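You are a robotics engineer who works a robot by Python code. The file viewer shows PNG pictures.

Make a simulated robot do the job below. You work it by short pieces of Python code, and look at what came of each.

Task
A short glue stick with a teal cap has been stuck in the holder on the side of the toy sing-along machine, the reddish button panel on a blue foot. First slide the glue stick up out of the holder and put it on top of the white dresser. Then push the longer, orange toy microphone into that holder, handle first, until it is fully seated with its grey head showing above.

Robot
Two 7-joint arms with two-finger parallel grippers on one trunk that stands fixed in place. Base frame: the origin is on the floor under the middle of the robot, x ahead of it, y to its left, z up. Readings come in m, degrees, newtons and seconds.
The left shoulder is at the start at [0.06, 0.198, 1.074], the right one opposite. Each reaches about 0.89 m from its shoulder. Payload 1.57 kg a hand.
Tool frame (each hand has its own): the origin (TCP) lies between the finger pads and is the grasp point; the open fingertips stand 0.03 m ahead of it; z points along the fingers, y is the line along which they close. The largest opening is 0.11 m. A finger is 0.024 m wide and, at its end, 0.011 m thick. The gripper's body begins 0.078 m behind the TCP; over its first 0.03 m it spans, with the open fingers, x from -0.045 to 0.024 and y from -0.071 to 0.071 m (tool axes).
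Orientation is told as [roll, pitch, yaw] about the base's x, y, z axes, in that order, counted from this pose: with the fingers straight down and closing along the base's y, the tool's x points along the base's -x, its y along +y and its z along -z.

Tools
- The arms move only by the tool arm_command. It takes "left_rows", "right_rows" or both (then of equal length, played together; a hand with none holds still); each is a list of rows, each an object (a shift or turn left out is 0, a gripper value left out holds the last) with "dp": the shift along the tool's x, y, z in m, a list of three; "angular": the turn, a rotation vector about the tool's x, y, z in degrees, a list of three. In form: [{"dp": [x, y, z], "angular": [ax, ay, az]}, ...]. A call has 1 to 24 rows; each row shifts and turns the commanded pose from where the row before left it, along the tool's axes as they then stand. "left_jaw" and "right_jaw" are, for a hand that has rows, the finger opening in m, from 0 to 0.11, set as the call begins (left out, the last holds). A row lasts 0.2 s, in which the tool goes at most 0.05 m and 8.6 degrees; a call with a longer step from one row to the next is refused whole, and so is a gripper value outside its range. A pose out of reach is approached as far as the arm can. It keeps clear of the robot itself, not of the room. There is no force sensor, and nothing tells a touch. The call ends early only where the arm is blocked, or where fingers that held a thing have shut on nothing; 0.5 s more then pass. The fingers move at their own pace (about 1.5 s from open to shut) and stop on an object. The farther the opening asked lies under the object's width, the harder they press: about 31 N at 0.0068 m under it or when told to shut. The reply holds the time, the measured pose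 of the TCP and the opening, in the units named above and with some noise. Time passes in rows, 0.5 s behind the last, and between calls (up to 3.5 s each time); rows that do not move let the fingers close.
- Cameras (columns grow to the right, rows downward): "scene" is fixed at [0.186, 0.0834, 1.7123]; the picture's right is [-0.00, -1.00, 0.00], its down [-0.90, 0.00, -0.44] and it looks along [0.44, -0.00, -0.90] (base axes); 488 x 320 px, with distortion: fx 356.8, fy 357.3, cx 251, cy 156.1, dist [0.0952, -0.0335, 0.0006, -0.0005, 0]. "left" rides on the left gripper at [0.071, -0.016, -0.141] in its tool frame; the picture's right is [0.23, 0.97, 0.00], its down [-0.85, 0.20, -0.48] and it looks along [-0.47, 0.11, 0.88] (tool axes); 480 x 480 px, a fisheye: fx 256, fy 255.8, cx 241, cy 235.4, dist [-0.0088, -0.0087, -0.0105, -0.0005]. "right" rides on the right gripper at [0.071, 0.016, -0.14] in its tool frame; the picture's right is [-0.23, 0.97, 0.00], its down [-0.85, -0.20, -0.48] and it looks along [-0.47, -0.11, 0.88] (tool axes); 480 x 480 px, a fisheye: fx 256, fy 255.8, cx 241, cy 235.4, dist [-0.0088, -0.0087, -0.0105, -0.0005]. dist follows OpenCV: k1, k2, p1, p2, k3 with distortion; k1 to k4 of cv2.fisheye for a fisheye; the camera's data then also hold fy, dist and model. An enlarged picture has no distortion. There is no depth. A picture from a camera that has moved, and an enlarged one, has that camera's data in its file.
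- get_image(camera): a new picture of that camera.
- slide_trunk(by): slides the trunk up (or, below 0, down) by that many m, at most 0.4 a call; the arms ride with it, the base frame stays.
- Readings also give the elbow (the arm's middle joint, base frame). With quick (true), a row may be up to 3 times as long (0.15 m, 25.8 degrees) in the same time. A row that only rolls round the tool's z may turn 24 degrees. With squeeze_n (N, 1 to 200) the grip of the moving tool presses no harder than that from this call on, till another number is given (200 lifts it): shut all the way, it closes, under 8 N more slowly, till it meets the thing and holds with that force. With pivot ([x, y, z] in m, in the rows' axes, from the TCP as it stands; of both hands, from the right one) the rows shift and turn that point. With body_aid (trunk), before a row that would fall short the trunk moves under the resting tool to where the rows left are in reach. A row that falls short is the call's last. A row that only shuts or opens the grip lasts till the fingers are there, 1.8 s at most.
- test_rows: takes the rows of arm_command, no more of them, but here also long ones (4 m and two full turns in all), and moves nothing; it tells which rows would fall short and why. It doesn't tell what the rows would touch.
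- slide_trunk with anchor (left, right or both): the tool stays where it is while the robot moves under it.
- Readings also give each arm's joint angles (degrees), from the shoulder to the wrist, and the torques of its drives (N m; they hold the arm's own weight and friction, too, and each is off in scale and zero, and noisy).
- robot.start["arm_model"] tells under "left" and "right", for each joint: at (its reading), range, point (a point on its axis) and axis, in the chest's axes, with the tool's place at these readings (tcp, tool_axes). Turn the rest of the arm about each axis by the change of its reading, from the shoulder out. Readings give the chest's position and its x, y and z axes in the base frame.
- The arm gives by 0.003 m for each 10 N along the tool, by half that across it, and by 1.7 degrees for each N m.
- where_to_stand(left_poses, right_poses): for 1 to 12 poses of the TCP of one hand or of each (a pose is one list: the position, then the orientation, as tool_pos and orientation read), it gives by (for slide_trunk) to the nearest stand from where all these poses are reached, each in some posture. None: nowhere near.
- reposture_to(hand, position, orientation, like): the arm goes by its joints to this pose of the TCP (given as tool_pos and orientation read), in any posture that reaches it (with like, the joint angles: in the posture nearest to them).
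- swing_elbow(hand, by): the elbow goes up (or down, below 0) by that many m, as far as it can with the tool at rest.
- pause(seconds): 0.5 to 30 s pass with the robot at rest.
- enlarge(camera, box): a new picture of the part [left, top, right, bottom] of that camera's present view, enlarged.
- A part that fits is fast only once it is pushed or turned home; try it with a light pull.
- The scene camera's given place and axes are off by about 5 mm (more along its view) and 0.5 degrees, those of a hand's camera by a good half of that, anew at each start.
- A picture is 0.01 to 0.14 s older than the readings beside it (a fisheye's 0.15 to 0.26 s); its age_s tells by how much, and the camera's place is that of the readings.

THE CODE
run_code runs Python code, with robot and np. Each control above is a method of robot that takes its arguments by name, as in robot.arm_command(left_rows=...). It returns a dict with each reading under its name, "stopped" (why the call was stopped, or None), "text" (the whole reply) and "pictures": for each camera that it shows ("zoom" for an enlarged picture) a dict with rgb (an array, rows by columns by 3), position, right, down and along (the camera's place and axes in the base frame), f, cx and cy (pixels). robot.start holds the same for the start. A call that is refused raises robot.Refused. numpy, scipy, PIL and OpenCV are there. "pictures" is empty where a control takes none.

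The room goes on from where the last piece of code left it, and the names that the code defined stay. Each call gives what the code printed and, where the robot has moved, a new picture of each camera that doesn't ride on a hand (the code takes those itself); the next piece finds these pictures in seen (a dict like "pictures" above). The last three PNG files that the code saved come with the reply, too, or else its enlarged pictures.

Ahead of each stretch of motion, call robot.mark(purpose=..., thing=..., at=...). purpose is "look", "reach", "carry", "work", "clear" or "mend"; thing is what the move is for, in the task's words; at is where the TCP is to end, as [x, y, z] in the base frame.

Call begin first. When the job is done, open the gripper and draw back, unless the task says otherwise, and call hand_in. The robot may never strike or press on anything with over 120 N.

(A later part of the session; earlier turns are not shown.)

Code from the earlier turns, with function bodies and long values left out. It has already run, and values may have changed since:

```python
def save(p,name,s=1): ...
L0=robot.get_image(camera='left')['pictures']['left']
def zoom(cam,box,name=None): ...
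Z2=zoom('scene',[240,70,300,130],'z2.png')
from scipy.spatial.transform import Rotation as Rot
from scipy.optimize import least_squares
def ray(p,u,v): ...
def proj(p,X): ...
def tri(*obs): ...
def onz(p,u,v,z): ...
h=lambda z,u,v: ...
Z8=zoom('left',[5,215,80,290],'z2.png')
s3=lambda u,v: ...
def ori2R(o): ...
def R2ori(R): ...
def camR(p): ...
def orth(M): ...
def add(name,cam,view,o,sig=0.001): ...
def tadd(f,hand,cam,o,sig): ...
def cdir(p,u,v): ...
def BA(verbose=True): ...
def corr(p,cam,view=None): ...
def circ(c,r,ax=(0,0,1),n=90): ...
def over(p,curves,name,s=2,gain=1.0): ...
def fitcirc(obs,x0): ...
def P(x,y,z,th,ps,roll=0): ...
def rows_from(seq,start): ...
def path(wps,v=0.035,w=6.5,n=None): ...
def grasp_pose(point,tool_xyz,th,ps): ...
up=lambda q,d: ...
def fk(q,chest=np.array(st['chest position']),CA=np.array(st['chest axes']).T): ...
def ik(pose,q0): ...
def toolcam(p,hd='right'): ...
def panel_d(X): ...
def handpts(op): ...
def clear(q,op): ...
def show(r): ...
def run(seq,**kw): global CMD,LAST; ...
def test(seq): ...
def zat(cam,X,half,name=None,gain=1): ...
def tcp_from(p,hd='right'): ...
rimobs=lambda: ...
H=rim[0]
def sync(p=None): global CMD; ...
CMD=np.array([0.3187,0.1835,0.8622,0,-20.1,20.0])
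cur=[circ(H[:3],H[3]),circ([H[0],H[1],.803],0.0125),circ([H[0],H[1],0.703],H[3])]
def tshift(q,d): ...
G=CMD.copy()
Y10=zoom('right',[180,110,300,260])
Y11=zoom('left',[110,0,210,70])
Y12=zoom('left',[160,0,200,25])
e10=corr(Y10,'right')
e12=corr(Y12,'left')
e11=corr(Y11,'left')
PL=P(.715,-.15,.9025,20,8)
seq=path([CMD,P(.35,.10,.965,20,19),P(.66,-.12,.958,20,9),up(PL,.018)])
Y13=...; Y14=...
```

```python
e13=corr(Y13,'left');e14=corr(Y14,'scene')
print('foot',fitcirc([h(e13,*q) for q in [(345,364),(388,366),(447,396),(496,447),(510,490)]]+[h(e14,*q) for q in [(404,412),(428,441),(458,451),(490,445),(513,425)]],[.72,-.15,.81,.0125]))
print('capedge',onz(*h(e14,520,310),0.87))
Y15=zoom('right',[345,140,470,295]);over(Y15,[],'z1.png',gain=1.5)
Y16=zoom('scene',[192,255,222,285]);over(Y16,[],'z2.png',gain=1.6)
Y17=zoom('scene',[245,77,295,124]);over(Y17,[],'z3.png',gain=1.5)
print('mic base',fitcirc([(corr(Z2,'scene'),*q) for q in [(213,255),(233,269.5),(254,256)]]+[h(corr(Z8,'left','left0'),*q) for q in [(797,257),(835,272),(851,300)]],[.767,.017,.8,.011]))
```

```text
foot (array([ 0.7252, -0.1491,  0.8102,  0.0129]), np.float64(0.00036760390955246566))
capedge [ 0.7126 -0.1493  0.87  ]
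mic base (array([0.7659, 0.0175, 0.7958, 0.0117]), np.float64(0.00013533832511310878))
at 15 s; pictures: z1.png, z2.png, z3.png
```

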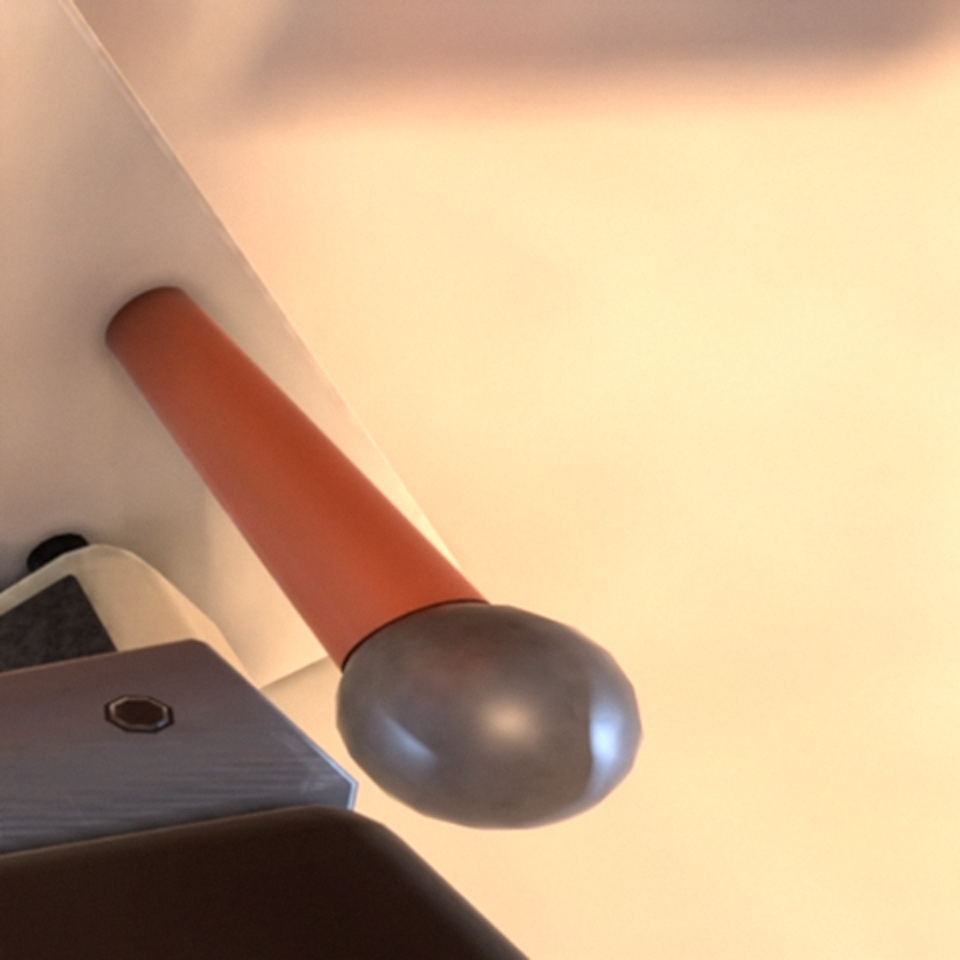

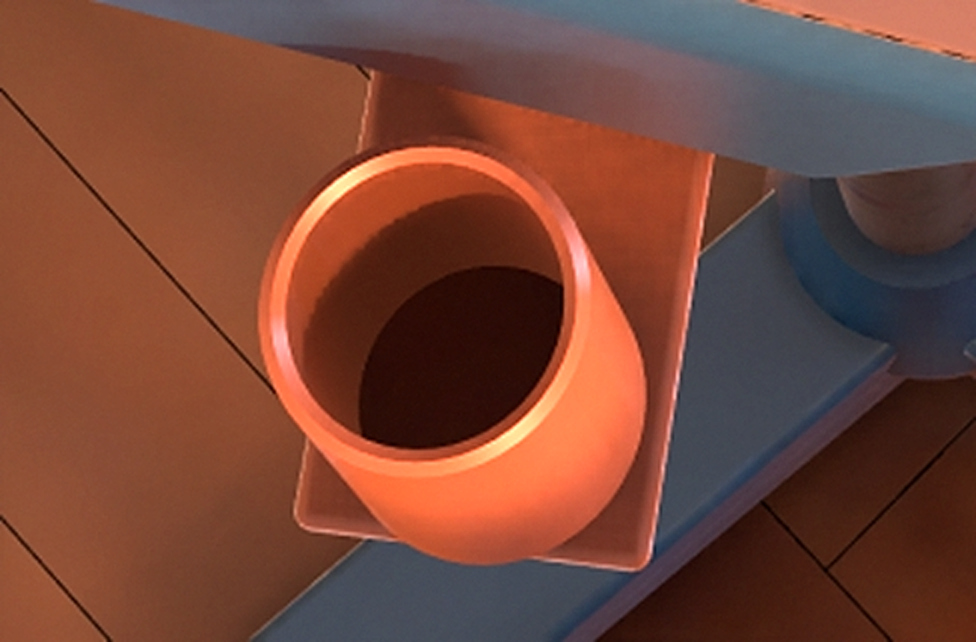

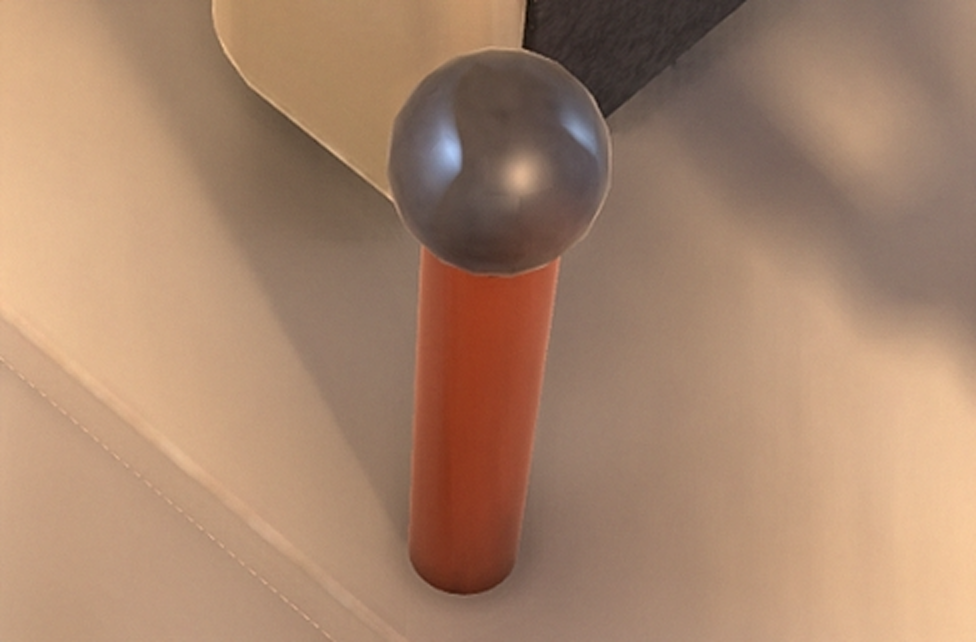

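```python
CMD=np.array([0.7189,-0.1483,0.9182,0,-20,8.])
PL=up(CMD,-.0155)
r=run(path([CMD,PL],v=0.007))
Y18=zat('left',[.72,-.15,.85],30,'z2.png',gain=1.2);sync()
Y19=zat('scene',[.72,-.15,.85],25,'z3.png',gain=1.2)
# microphone size
def rdist(o,c): 
    p,d=ray(*o);return np.linalg.norm(np.cross(np.array(c)-p,d))
e15=corr(Y15,'right');e17=corr(Y17,'scene');c8=corr(Z8,'left','left0')
hs=[h(e15,*q) for q in [(337,705),(642,725),(510,829),(500,604),(380,785),(610,655)]]+[h(e17,*q) for q in [(388,160),(612,160),(500,47),(500,275)]]+[h(c8,*q) for q in [(211,578),(345,660),(370,470),(503,550)]]
s=least_squares(lambda x:[rdist(o,x[:3])-x[3] for o in hs],[.766,.017,.934,.021],x_scale=.001);print('head',s.x,np.abs(s.fun).max())
def axd(o,c):
    p,d=ray(*o);t=((np.array(c[:2])-p[:2])@d[:2])/(d[:2]@d[:2]);X=p+t*d;return round(float(np.linalg.norm(X[:2]-c[:2])),4),round(float(X[2]),3)
print([axd(h(e17,*q),[.7662,.0174]) for q in [(420,260),(560,262),(410,550),(519,550)]],[axd(h(e15,*q),[.7662,.0174]) for q in [(342,667),(487,602),(109,346),(184,292)]])
e16=corr(Y16,'scene')
for z in (.70,.705,.71,.715): print(z,[round(float(np.linalg.norm(onz(*h(e16,*q),z)[:2]-H[:2])),4) for q in [(358,410),(400,305),(490,266),(555,279)]])
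print([round(float(np.linalg.norm(onz(*h(e16,*q),.779)[:2]-H[:2])),4) for q in [(287,315),(335,202),(430,164),(564,290),(420,450)]])
```

```text
stopped None t 15.8 pos [0.7195, -0.1488, 0.9071] ori [-0.1, -20.1, 8.1] open 0.0232 
 q [-4.0, 51.0, 2.9, 65.9, -28.1, 47.3, 10.2] tq [-5.53, -18.87, 0.97, -5.33, 0.01, -0.43, -0.15] elbow [0.3188, -0.2344, 1.2373] chest [0.0031, 0.0007, 1.0735] 
 cmd [  0.7189  -0.1483   0.9027   0.     -20.       8.    ]
pic tcp [  0.719   -0.1495   0.9065  -0.0979 -20.0974   8.0813] reading [0.7195, -0.1488, 0.9071] [-0.1, -20.1, 8.1] cmd [  0.7189  -0.1483   0.9027   0.     -20.       8.    ]
head [0.7657 0.0179 0.9357 0.0216] 0.0006604726395907957
[(0.0139, 0.901), (0.014, 0.905), (0.0114, 0.793), (0.0124, 0.797)] [(0.0126, 0.916), (0.0142, 0.917), (0.0104, 0.797), (0.0122, 0.797)]
0.7 [0.0168, 0.0173, 0.0169, 0.0168]
0.705 [0.0162, 0.0163, 0.0161, 0.0163]
0.71 [0.0156, 0.0153, 0.0153, 0.0158]
0.715 [0.0151, 0.0144, 0.0145, 0.0154]
[0.0158, 0.0159, 0.0157, 0.016, 0.016]
at 16 s; pictures: scene, z2.png, z3.png
```

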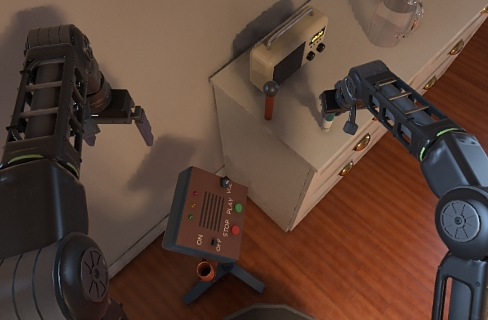

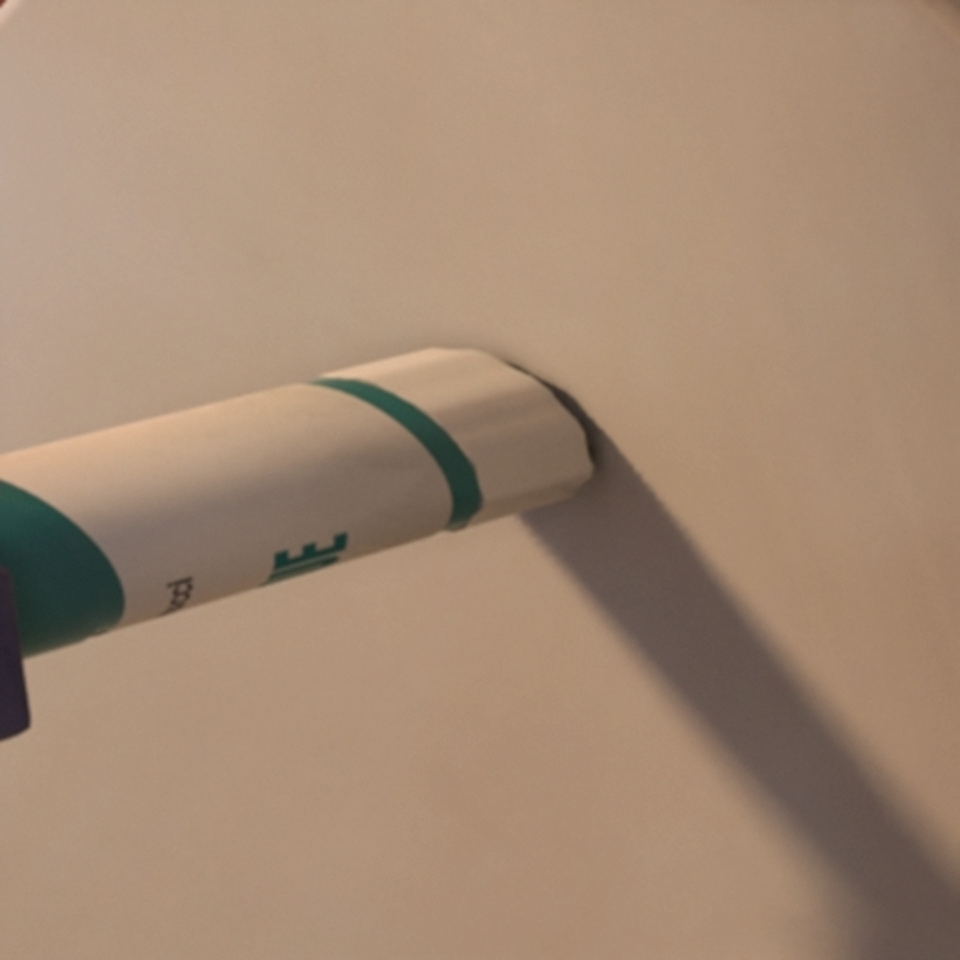

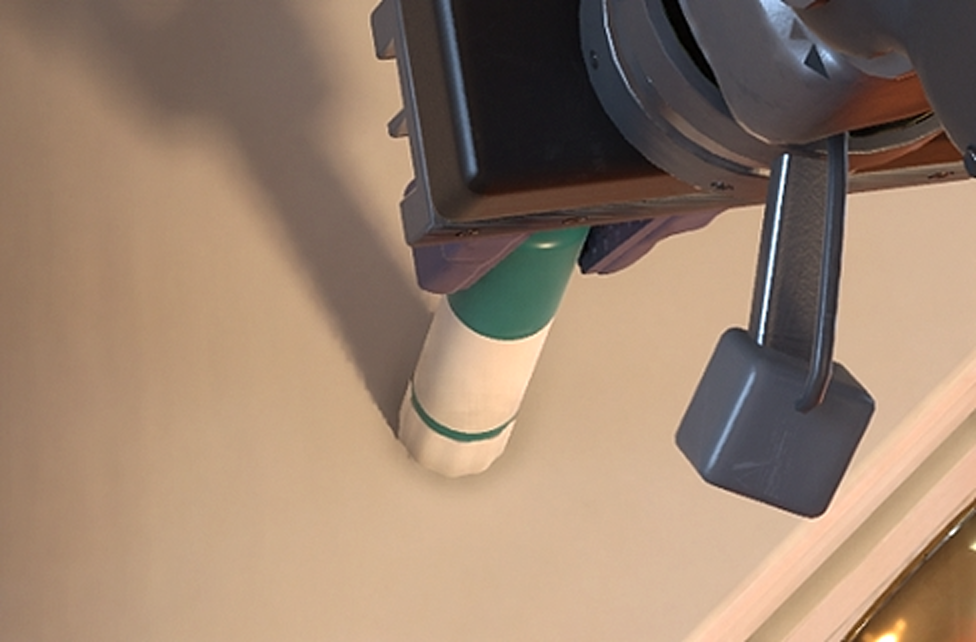

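```python
MC=np.array([.7659,.0177,.935])
M=grasp_pose(MC-[0,0,.039],[0,0,.017],55,17)
fw=lambda ps:np.array([np.cos(np.radians(ps)),np.sin(np.radians(ps)),0,0,0,0])
MP=M-fw(17)*.045+np.array([0,0,.008,0,0,0])
A1=P(.713,-.149,.945,20,8)
robot.mark(purpose='clear',thing='glue stick',at=A1[:3].tolist())
r=run([up(CMD,.001),up(CMD,.002),up(CMD,.003)],right_jaw=0.055)
Y20=zat('scene',[.72,-.15,.85],25,'z3.png',gain=1.2)
seq=path([CMD,A1,P(.675,-.07,.955,40,13),MP],v=0.025)
if r['right_opening']>0.045 and test(seq):
    robot.mark(purpose='reach',thing='toy microphone',at=M[:3].tolist())
    r=run(seq)
    R4=robot.get_image(camera='right')['pictures']['right'];aM=sync(R4)
    miccur=[circ([MC[0],MC[1],.796],.0117),circ([MC[0],MC[1],.9185],.014),circ(MC,.0216,MC-R4['position'])]
    Y21=zoom('right',[160,80,330,300]);over(corr(Y21,'right'),miccur,'z1.png',gain=1.4)
```

```text
stopped None t 17.3 pos [0.7181, -0.1491, 0.9075] ori [-0.1, -20.1, 8.1] open 0.0545 
 q [-4.1, 50.7, 2.8, 66.4, -28.2, 47.1, 10.4] tq [-5.67, -21.0, 2.01, -6.31, 0.0, -0.6, -0.16] elbow [0.3217, -0.2369, 1.2355] chest [0.0035, 0.0007, 1.0734] 
 cmd [  0.7189  -0.1483   0.9057   0.     -20.       8.    ]
11 every row is in reach
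stopped None t 19.9 pos [0.7099, -0.0002, 0.917] ori [0.2, -54.9, 17.4] open 0.0545 
 q [-50.0, 58.4, -46.4, 97.7, -36.3, -18.3, 50.9] tq [-4.46, -17.76, -4.79, -6.19, 0.26, -0.84, -0.18] elbow [0.2571, -0.0655, 1.2722] chest [0.0036, 0.0021, 1.0742] 
 cmd [  0.7095   0.0005   0.9138   0.     -55.      17.    ]
pic tcp [  0.7092  -0.0001   0.9175   0.2807 -54.9972  17.0892] reading [0.7099, -0.0002, 0.917] [0.2, -54.9, 17.4] cmd [  0.7095   0.0005   0.9138   0.     -55.      17.    ]
at 20 s; pictures: scene, z3.png, z1.png
```

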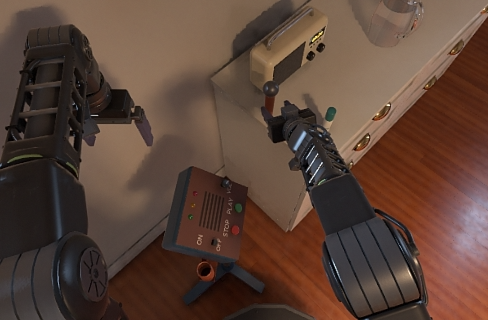

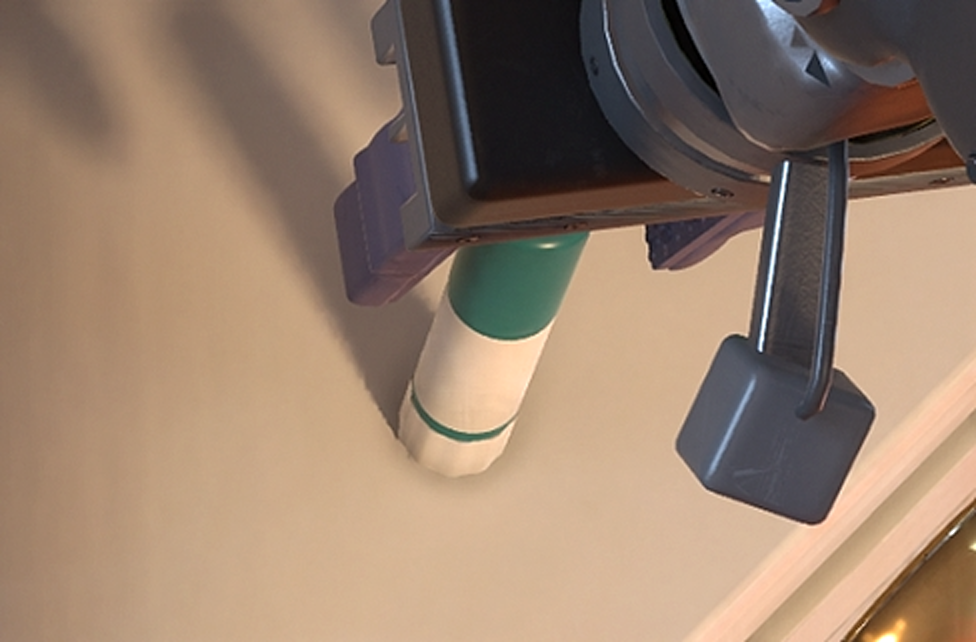

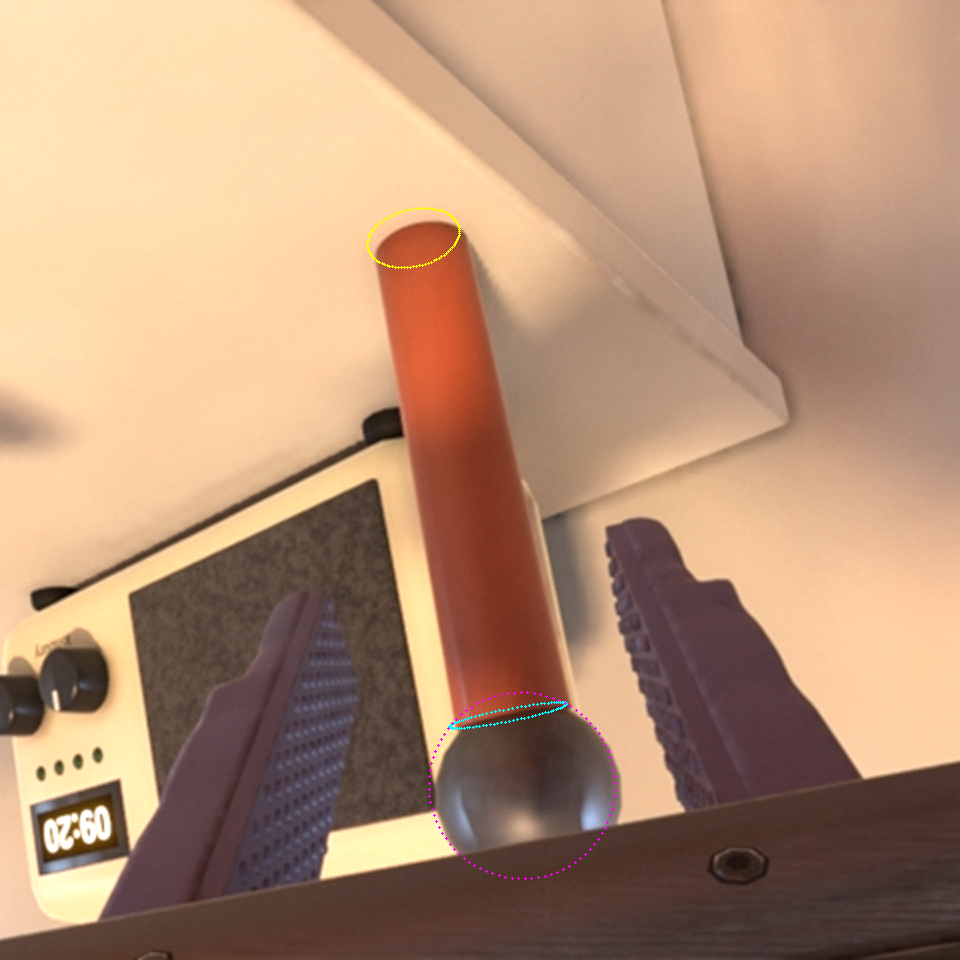

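```python
Y22=zoom('right',[160,80,330,300]);aM=sync(Y22);over(corr(Y22,'right'),miccur,'z1.png',gain=1.2)
Y23=zoom('left',[5,215,80,290]);over(corr(Y23,'left'),miccur[:2]+[circ(MC,.0216,MC-Y23['position'])],'z2.png',gain=1.3)
Y24=zoom('scene',[245,77,305,130])
def tips(q,op): return np.array([[x,s*(op/2+.0007),.0302] for x in np.linspace(-.0115,.0115,8) for s in (-1,1)])@ori2R(q[3:]).T+q[:3]
over(corr(Y24,'scene'),miccur[:2]+[circ(MC,.0216,MC-Y24['position']),tips(aM,.0545)],'z3.png',gain=1.3)
```

```text
pic tcp [  0.7092  -0.0001   0.9175   0.2807 -54.9972  17.0892] reading [0.7099, -0.0002, 0.917] [0.2, -54.9, 17.4] cmd [  0.7095   0.0005   0.9138   0.     -55.      17.    ]
at 20 s; pictures: z1.png, z2.png, z3.png
```

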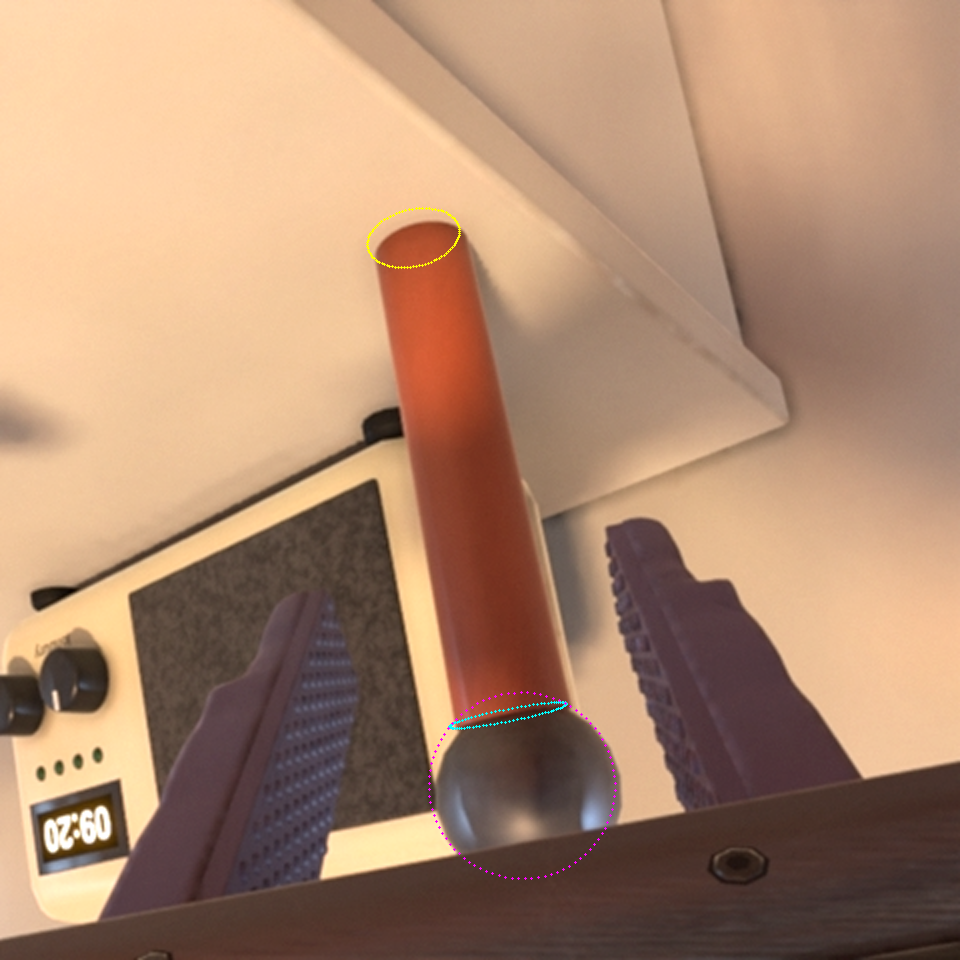

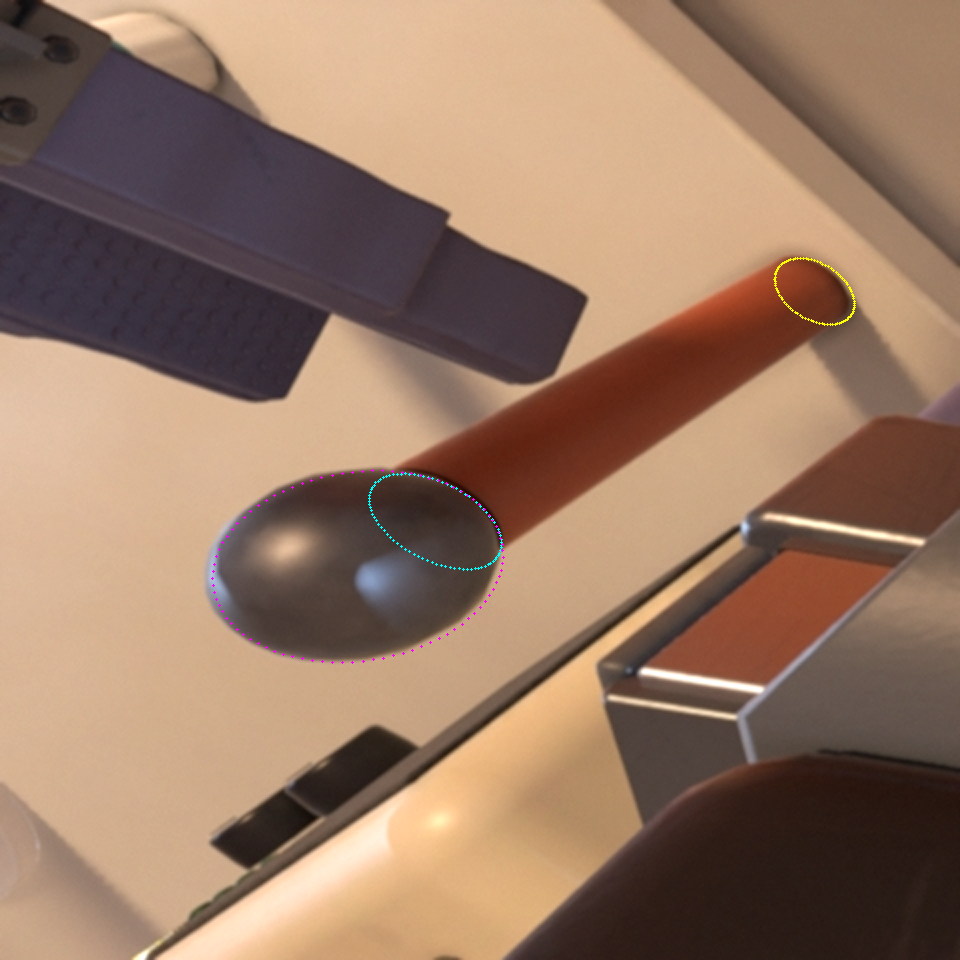

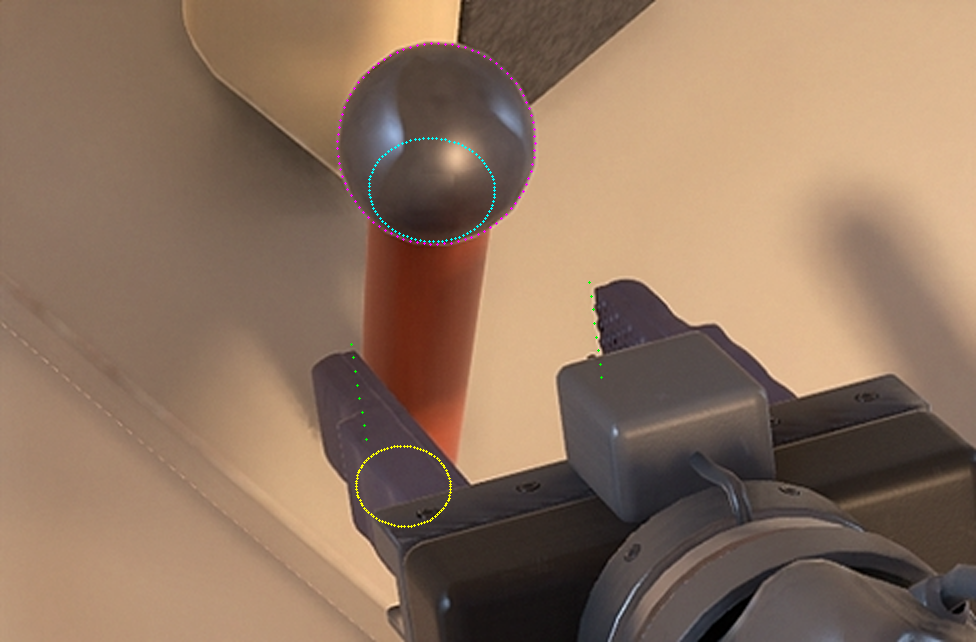

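```python
CMD=np.array([0.7088,-0.0014,0.9157,0.2,-55,17.15])
r=run(path([CMD,M],v=0.018),right_jaw=0.05)
Y25=zoom('right',[160,80,330,300]);aM=sync(Y25);over(corr(Y25,'right'),miccur,'z1.png',gain=1.2)
Y26=zoom('left',[5,215,80,290]);over(corr(Y26,'left'),[tips(aM,.05),np.array([[MC[0],MC[1],z] for z in np.linspace(.796,.935,40)])],'z2.png',gain=1.3)
```

```text
stopped None t 21.1 pos [0.7514, 0.014, 0.9053] ori [-0.3, -54.7, 17.0] open 0.0506 
 q [-41.5, 62.2, -38.8, 84.7, -40.9, -11.5, 52.9] tq [-5.92, -19.79, -4.13, -6.17, 0.2, -1.03, -0.17] elbow [0.2896, -0.0776, 1.2469] chest [0.0039, 0.0022, 1.0742] 
 cmd [  0.7526   0.0136   0.9058   0.     -55.      17.    ]
pic tcp [  0.7524   0.0143   0.9055  -0.0782 -54.6297  16.8888] reading [0.7514, 0.014, 0.9053] [-0.3, -54.7, 17.0] cmd [  0.7526   0.0136   0.9058   0.     -55.      17.    ]
at 21 s; pictures: scene, z1.png, z2.png
```

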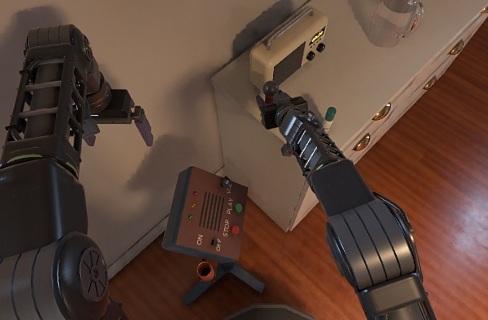

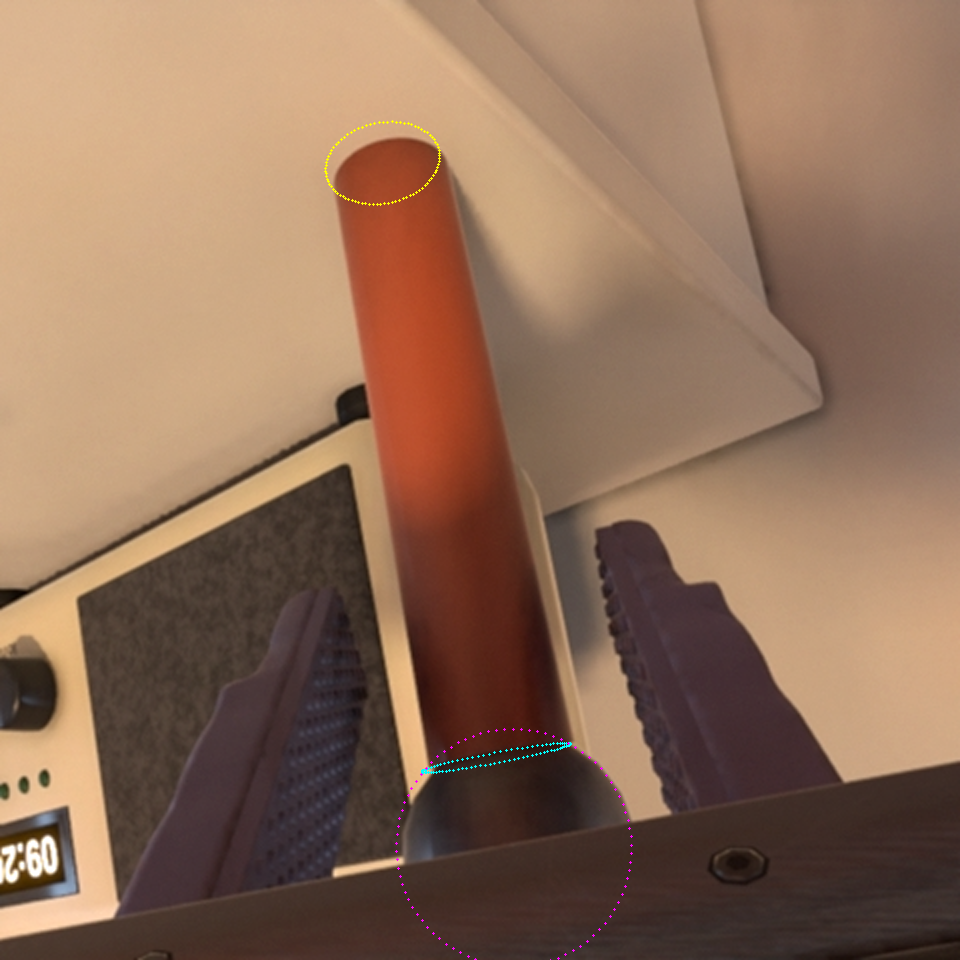

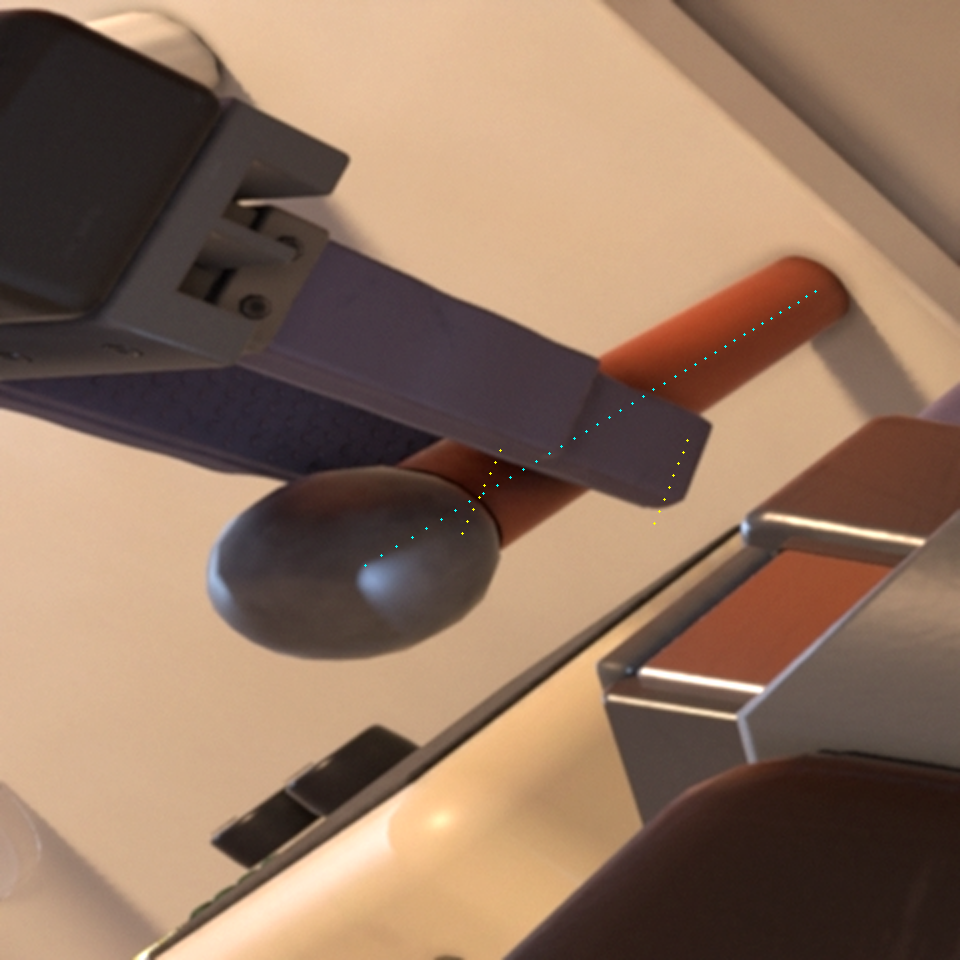

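```python
t25=toolcam(Y25)
def on_tool_plane(o,p0,n):
    p,d=ray(*o);return p+d*((np.array(p0)-p)@n)/(d@n)
nf=np.array([-np.cos(np.radians(55)),0,np.sin(np.radians(55))])
mids=[]
for a,b in (((413,650),(549,627)),((335,187),(449,167))):
    A=on_tool_plane(h(t25,*a),[0,0,.019],nf);B=on_tool_plane(h(t25,*b),[0,0,.019],nf);print(A,B,(A+B)/2);mids.append((A+B)/2)
dy=float(np.clip(mids[0][1],-.002,.002))
M=tshift(CMD+fw(17)*.002,[0,dy,0])
r=run([M]*5,right_jaw=0.0)
Y27=zoom('right',[160,80,330,300]);aM=sync(Y27);over(Y27,[],'z1.png',gain=1.2)
Y28=zoom('left',[5,215,80,290]);over(Y28,[],'z2.png',gain=1.3)
```

```text
[-0.0003 -0.0126  0.0188] [-0.0012  0.0138  0.0182] [-0.0008  0.0006  0.0185]
[ 0.0797 -0.0111  0.0748] [0.0779 0.0125 0.0735] [0.0788 0.0007 0.0742]
stopped None t 22.2 pos [0.7532, 0.0152, 0.9045] ori [-0.4, -54.7, 17.1] open 0.026 
 q [-41.6, 62.6, -38.9, 84.1, -40.6, -11.3, 52.9] tq [-5.44, -19.82, -4.02, -5.85, 0.16, -0.98, -0.15] elbow [0.2883, -0.0762, 1.2432] chest [0.0039, 0.0022, 1.0742] 
 cmd [  0.7543   0.0148   0.9058   0.     -55.      17.    ]
pic tcp [  0.7526   0.0156   0.9043  -0.3921 -54.723   17.0991] reading [0.7532, 0.0152, 0.9045] [-0.4, -54.7, 17.1] cmd [  0.7543   0.0148   0.9058   0.     -55.      17.    ]
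at 22 s; pictures: scene, z1.png, z2.png
```

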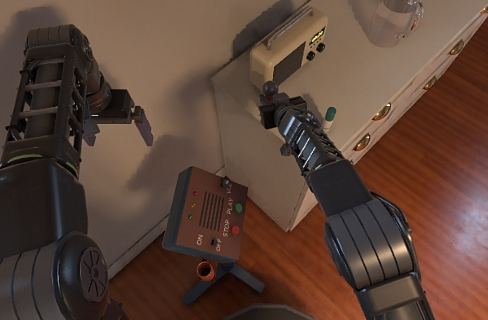

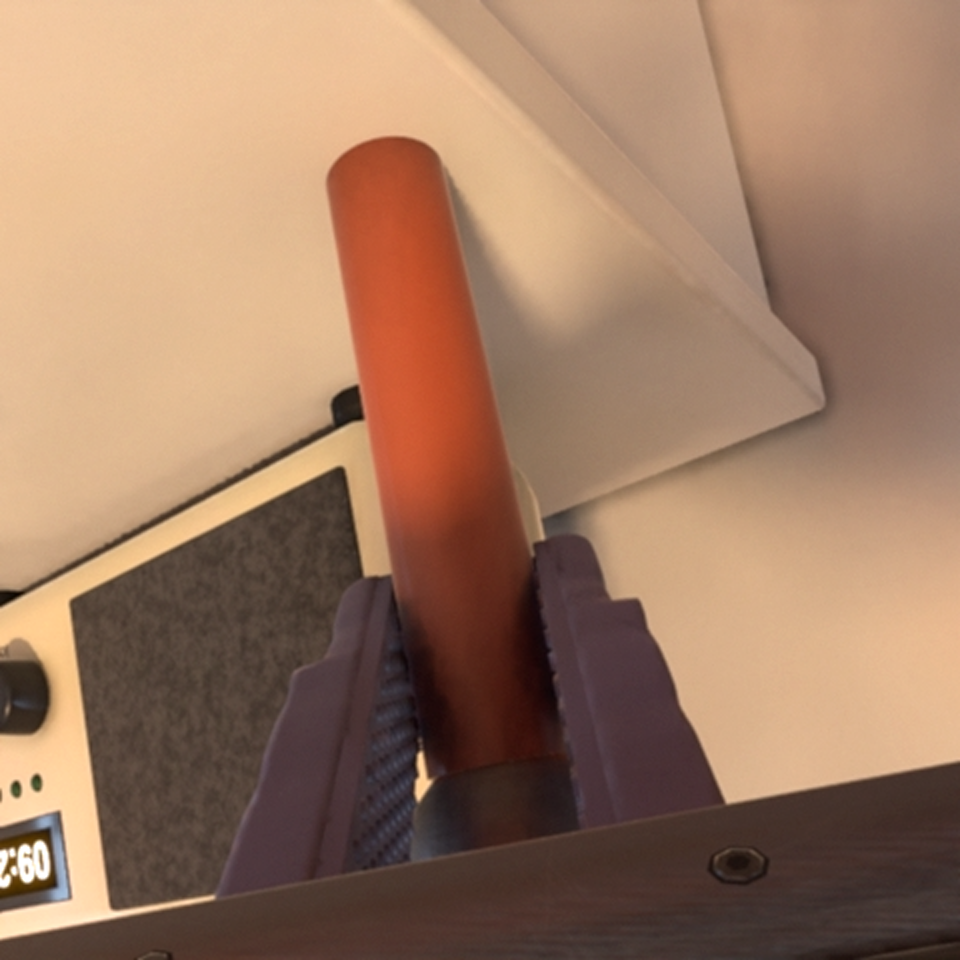

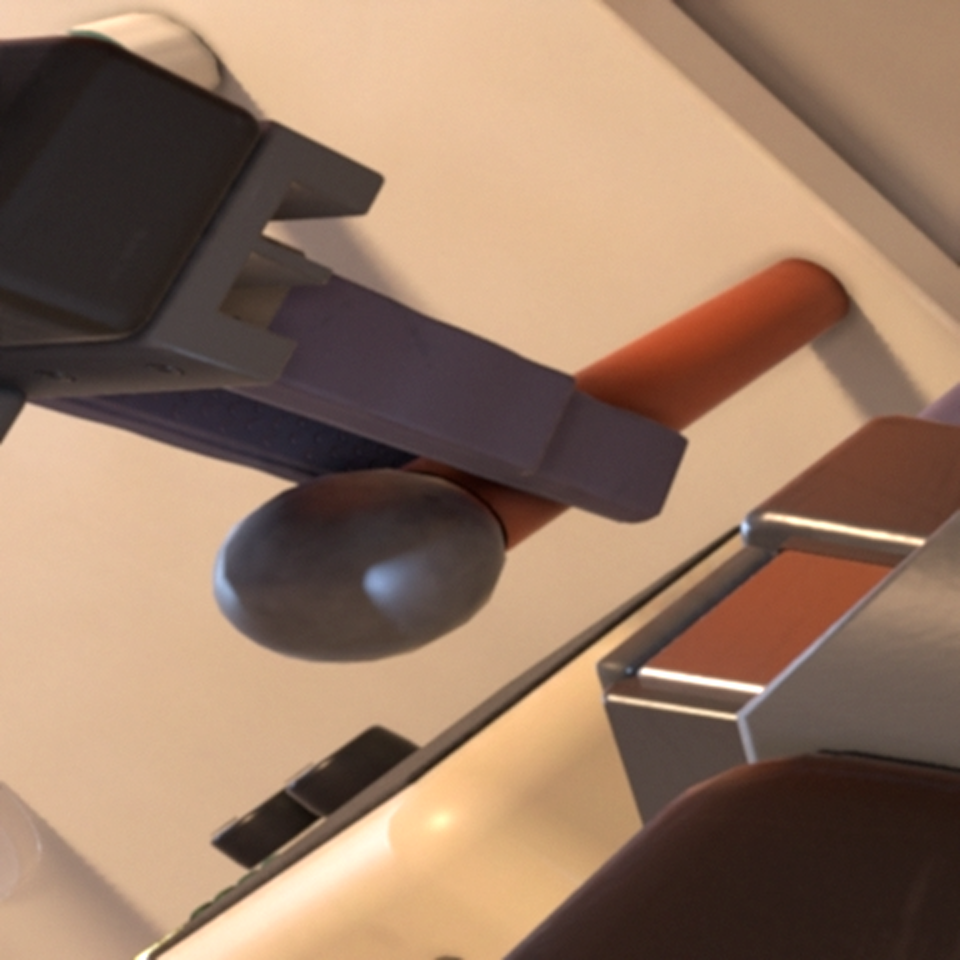

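```python
CMD=np.array([0.7531,0.0153,0.9046,-.3,-54.7,17.1])
I=np.array([H[0],H[1],.815,-.3,-54.7,72])-fw(72)*.0145
seq=path([CMD,CMD+np.array([-.012,0.002,.045,0,0,1]),np.array([.42,.14,.995,-.3,-54.7,62]),up(I,.155),up(I,.10)],v=0.034)
def micpts(q): return np.array([q[:3]+fw(q[5])[:3]*.0145+[0,0,z] for z in np.linspace(-.108,.03,12)])
print([round(panel_d(micpts(q)).min()-.012,3) for q in seq],min(min(clear(q,.027)) for q in seq))
print(np.array(seq)[-7:])
if test(seq):
    robot.mark(purpose='carry',thing='toy microphone',at=up(I,.10)[:3].tolist())
    r=run(seq)
    Y29=zoom('right',[160,80,330,300]);aI=sync(Y29);over(corr(Y29,'right'),cur[:1],'z1.png',gain=1.3)
    Y30=zoom('left',[140,0,210,50]);over(corr(Y30,'left'),cur[:1],'z2.png',gain=1.5)
    Y31=zoom('scene',[175,235,235,290]);over(Y31,[],'z3.png',gain=1.5)
```

```text
[np.float64(0.211), np.float64(0.212), np.float64(0.197), np.float64(0.172), np.float64(0.145), np.float64(0.12), np.float64(0.097), np.float64(0.079), np.float64(0.07), np.float64(0.066), np.float64(0.062), np.float64(0.057), np.float64(0.053), np.float64(0.047), np.float64(0.038), np.float64(0.036), np.float64(0.026), np.float64(0.023), np.float64(0.023)] 53.6
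[[  0.4227   0.139    0.995   -0.3    -54.7     61.6874]
 [  0.3918   0.1501   0.9931  -0.3    -54.7     65.1275]
 [  0.3613   0.1609   0.9879  -0.3    -54.7     68.3522]
 [  0.332    0.1712   0.9778  -0.3    -54.7     71.3673]
 [  0.3257   0.1734   0.9478  -0.3    -54.7     72.    ]
 [  0.3257   0.1734   0.9232  -0.3    -54.7     72.    ]
 [  0.3257   0.1734   0.915   -0.3    -54.7     72.    ]]
19 every row is in reach
stopped None t 26.5 pos [0.3248, 0.1741, 0.9145] ori [-0.8, -54.7, 72.6] open 0.026 
 q [-71.8, 35.0, -31.4, 143.1, -41.1, -39.8, 18.2] tq [-2.22, -12.18, -1.85, -4.56, 0.3, -1.41, -0.2] elbow [0.1404, -0.102, 1.3559] chest [0.0012, 0.0009, 1.0734] 
 cmd [  0.3257   0.1734   0.915   -0.3    -54.7     72.    ]
pic tcp [  0.3242   0.173    0.9158  -0.5273 -54.7205  72.1171] reading [0.3248, 0.1741, 0.9145] [-0.8, -54.7, 72.6] cmd [  0.3257   0.1734   0.915   -0.3    -54.7     72.    ]
at 26 s; pictures: scene, z1.png, z2.png, z3.png
```

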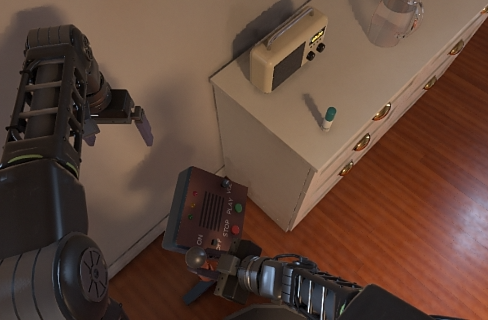

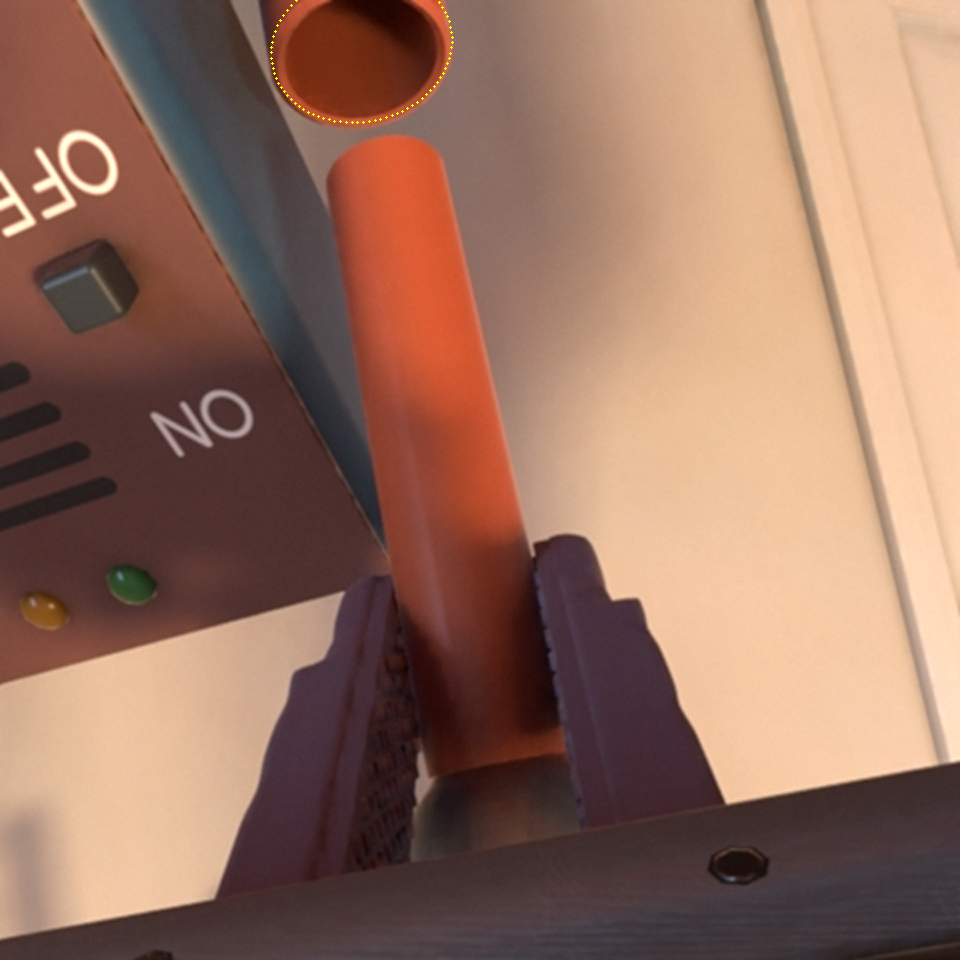

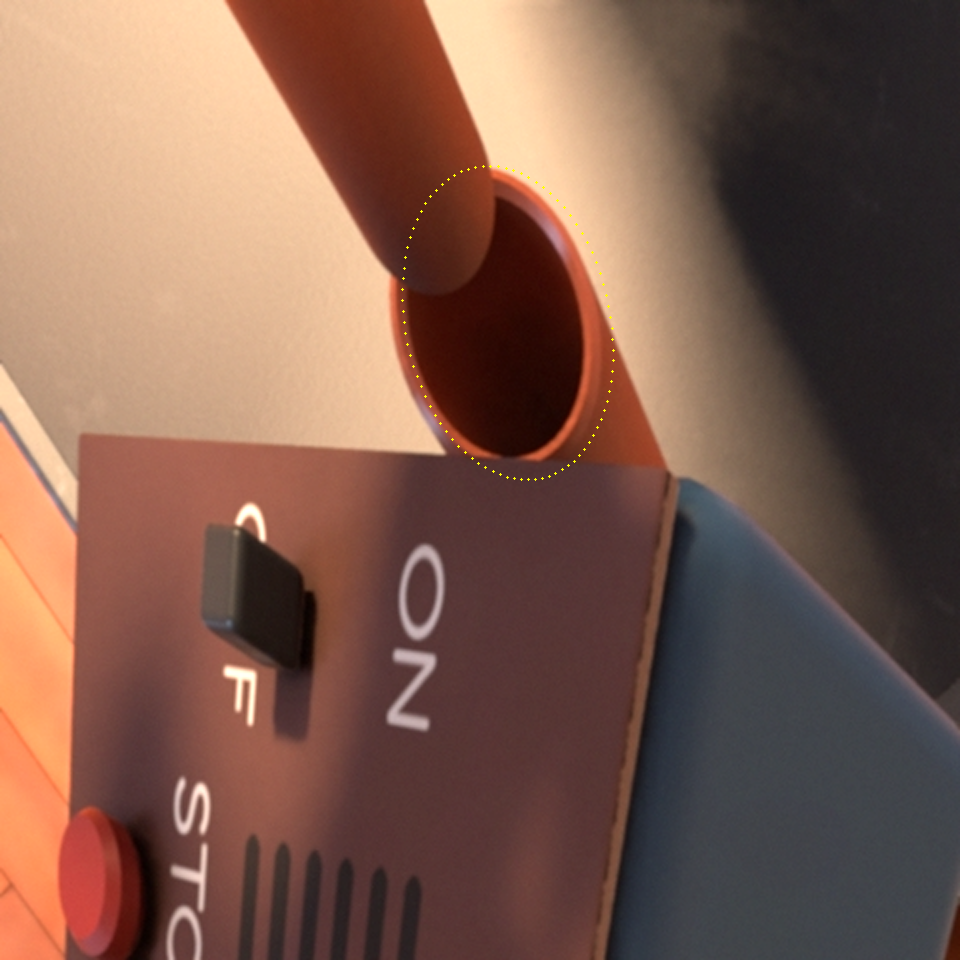

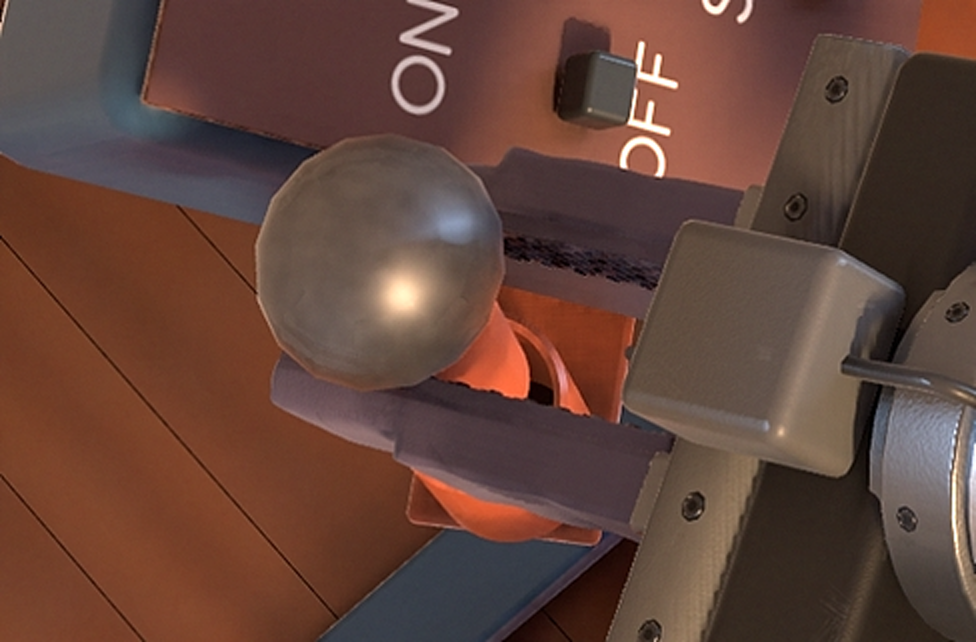

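```python
def align(p,px,r,z):
    f=lambda x:[np.linalg.norm(onz(*h(p,*q),z)[:2]+x-H[:2])-r for q in px]
    s=least_squares(f,[0,0],x_scale=.001);q=dict(p);q['position']=p['position']+np.r_[s.x,0];print('shift',s.x,np.abs(s.fun).max());return q
f29=align(corr(Y29,'right'),[(270,60),(355,127),(454,40),(300,110),(420,102),(295,0),(440,0)],.0189,.7797)
f30=align(corr(Y30,'left'),[(390,300),(494,169),(604,350),(548,459),(420,410),(566,232)],.0186,.7797)
f31=corr(Y31,'scene')
o1=[h(f29,*q) for q in [(327,185),(350,150),(395,135),(430,144),(443,166)]];o2=[h(f30,*q) for q in [(390,270),(435,295),(475,276),(495,215)]];o3=[h(f31,*q) for q in [(520,345),(529,378)]]
print('foot',fitcirc(o1+o2,[.33,.187,.807,.0117]),fitcirc(o1+o2+o3,[.33,.187,.807,.0117]))
ft=fitcirc(o1+o2+o3,[.33,.187,.807,.0117])[0]
print('head',onz(*h(f31,380,263),ft[2]+.1385))
print('scene rim',[onz(*h(corr(Y16,'scene'),*q),.7797) for q in [(424,306)]])
```

```text
shift [-0.0002 -0.0006] 0.000806792519901893
shift [-0.0002  0.0023] 0.0009723167132917668
foot (array([0.3291, 0.1855, 0.8093, 0.0117]), np.float64(0.000479061909204756)) (array([0.3291, 0.1854, 0.8095, 0.0119]), np.float64(0.0004848569873296682))
head [0.3274 0.186  0.948 ]
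scene rim [array([0.3299, 0.1872, 0.7797])]
at 26 s; pictures: none, as the robot has not moved
```

```python
def adjust(q,piv,rv,d):
    Rr=Rot.from_rotvec(rv,degrees=True).as_matrix();return np.r_[piv+Rr@(q[:3]-piv)+d,R2ori(Rr@ori2R(q[3:]))]
CMD=np.array([0.3245,0.1735,0.9152,-.65,-54.7,72.35])
I1=adjust(CMD,ft[:3],[.2,.55,0],np.array([.001,.0018,0]))
IS=up(I1,-.1025);print(I1,IS,clear(IS,.0275),clear(IS,.035))
seq=path([CMD,up(I1,-.012),up(I1,-.06)],v=0.012)
test([up(I1,-.012),up(I1,-.06),up(IS,-.012)])
robot.mark(purpose='work',thing='toy microphone',at=IS[:3].tolist())
r=run(seq)
Y32=zoom('right',[160,80,330,300]);aI=sync(Y32);over(corr(Y32,'right'),cur[:1],'z1.png',gain=1.3)
Y33=zoom('left',[140,0,210,50]);over(Y33,[],'z2.png',gain=1.5)
Y34=zoom('scene',[175,235,235,290]);over(Y34,[],'z3.png',gain=1.5)
```

```text
[  0.3265   0.1749   0.9152   0.3625 -54.7196  71.5236] [  0.3265   0.1749   0.8127   0.3625 -54.7196  71.5236] [np.float64(7.3), np.float64(71.1)] [np.float64(3.6), np.float64(71.1)]
3 every row is in reach
stopped None t 28.6 pos [0.328, 0.1768, 0.8552] ori [0.3, -54.9, 71.6] open 0.026 
 q [-67.9, 49.5, -29.0, 140.5, -35.3, -51.6, 13.9] tq [-0.63, -13.88, -2.02, -3.73, 0.27, -1.67, -0.15] elbow [0.1721, -0.0421, 1.316] chest [0.0012, 0.001, 1.0736] 
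 cmd [  0.3265   0.1749   0.8552   0.3625 -54.7196  71.5236]
pic tcp [  0.3277   0.1746   0.8568   0.4132 -54.9949  71.2996] reading [0.328, 0.1768, 0.8552] [0.3, -54.9, 71.6] cmd [  0.3265   0.1749   0.8552   0.3625 -54.7196  71.5236]
at 29 s; pictures: scene, z1.png, z2.png, z3.png
```

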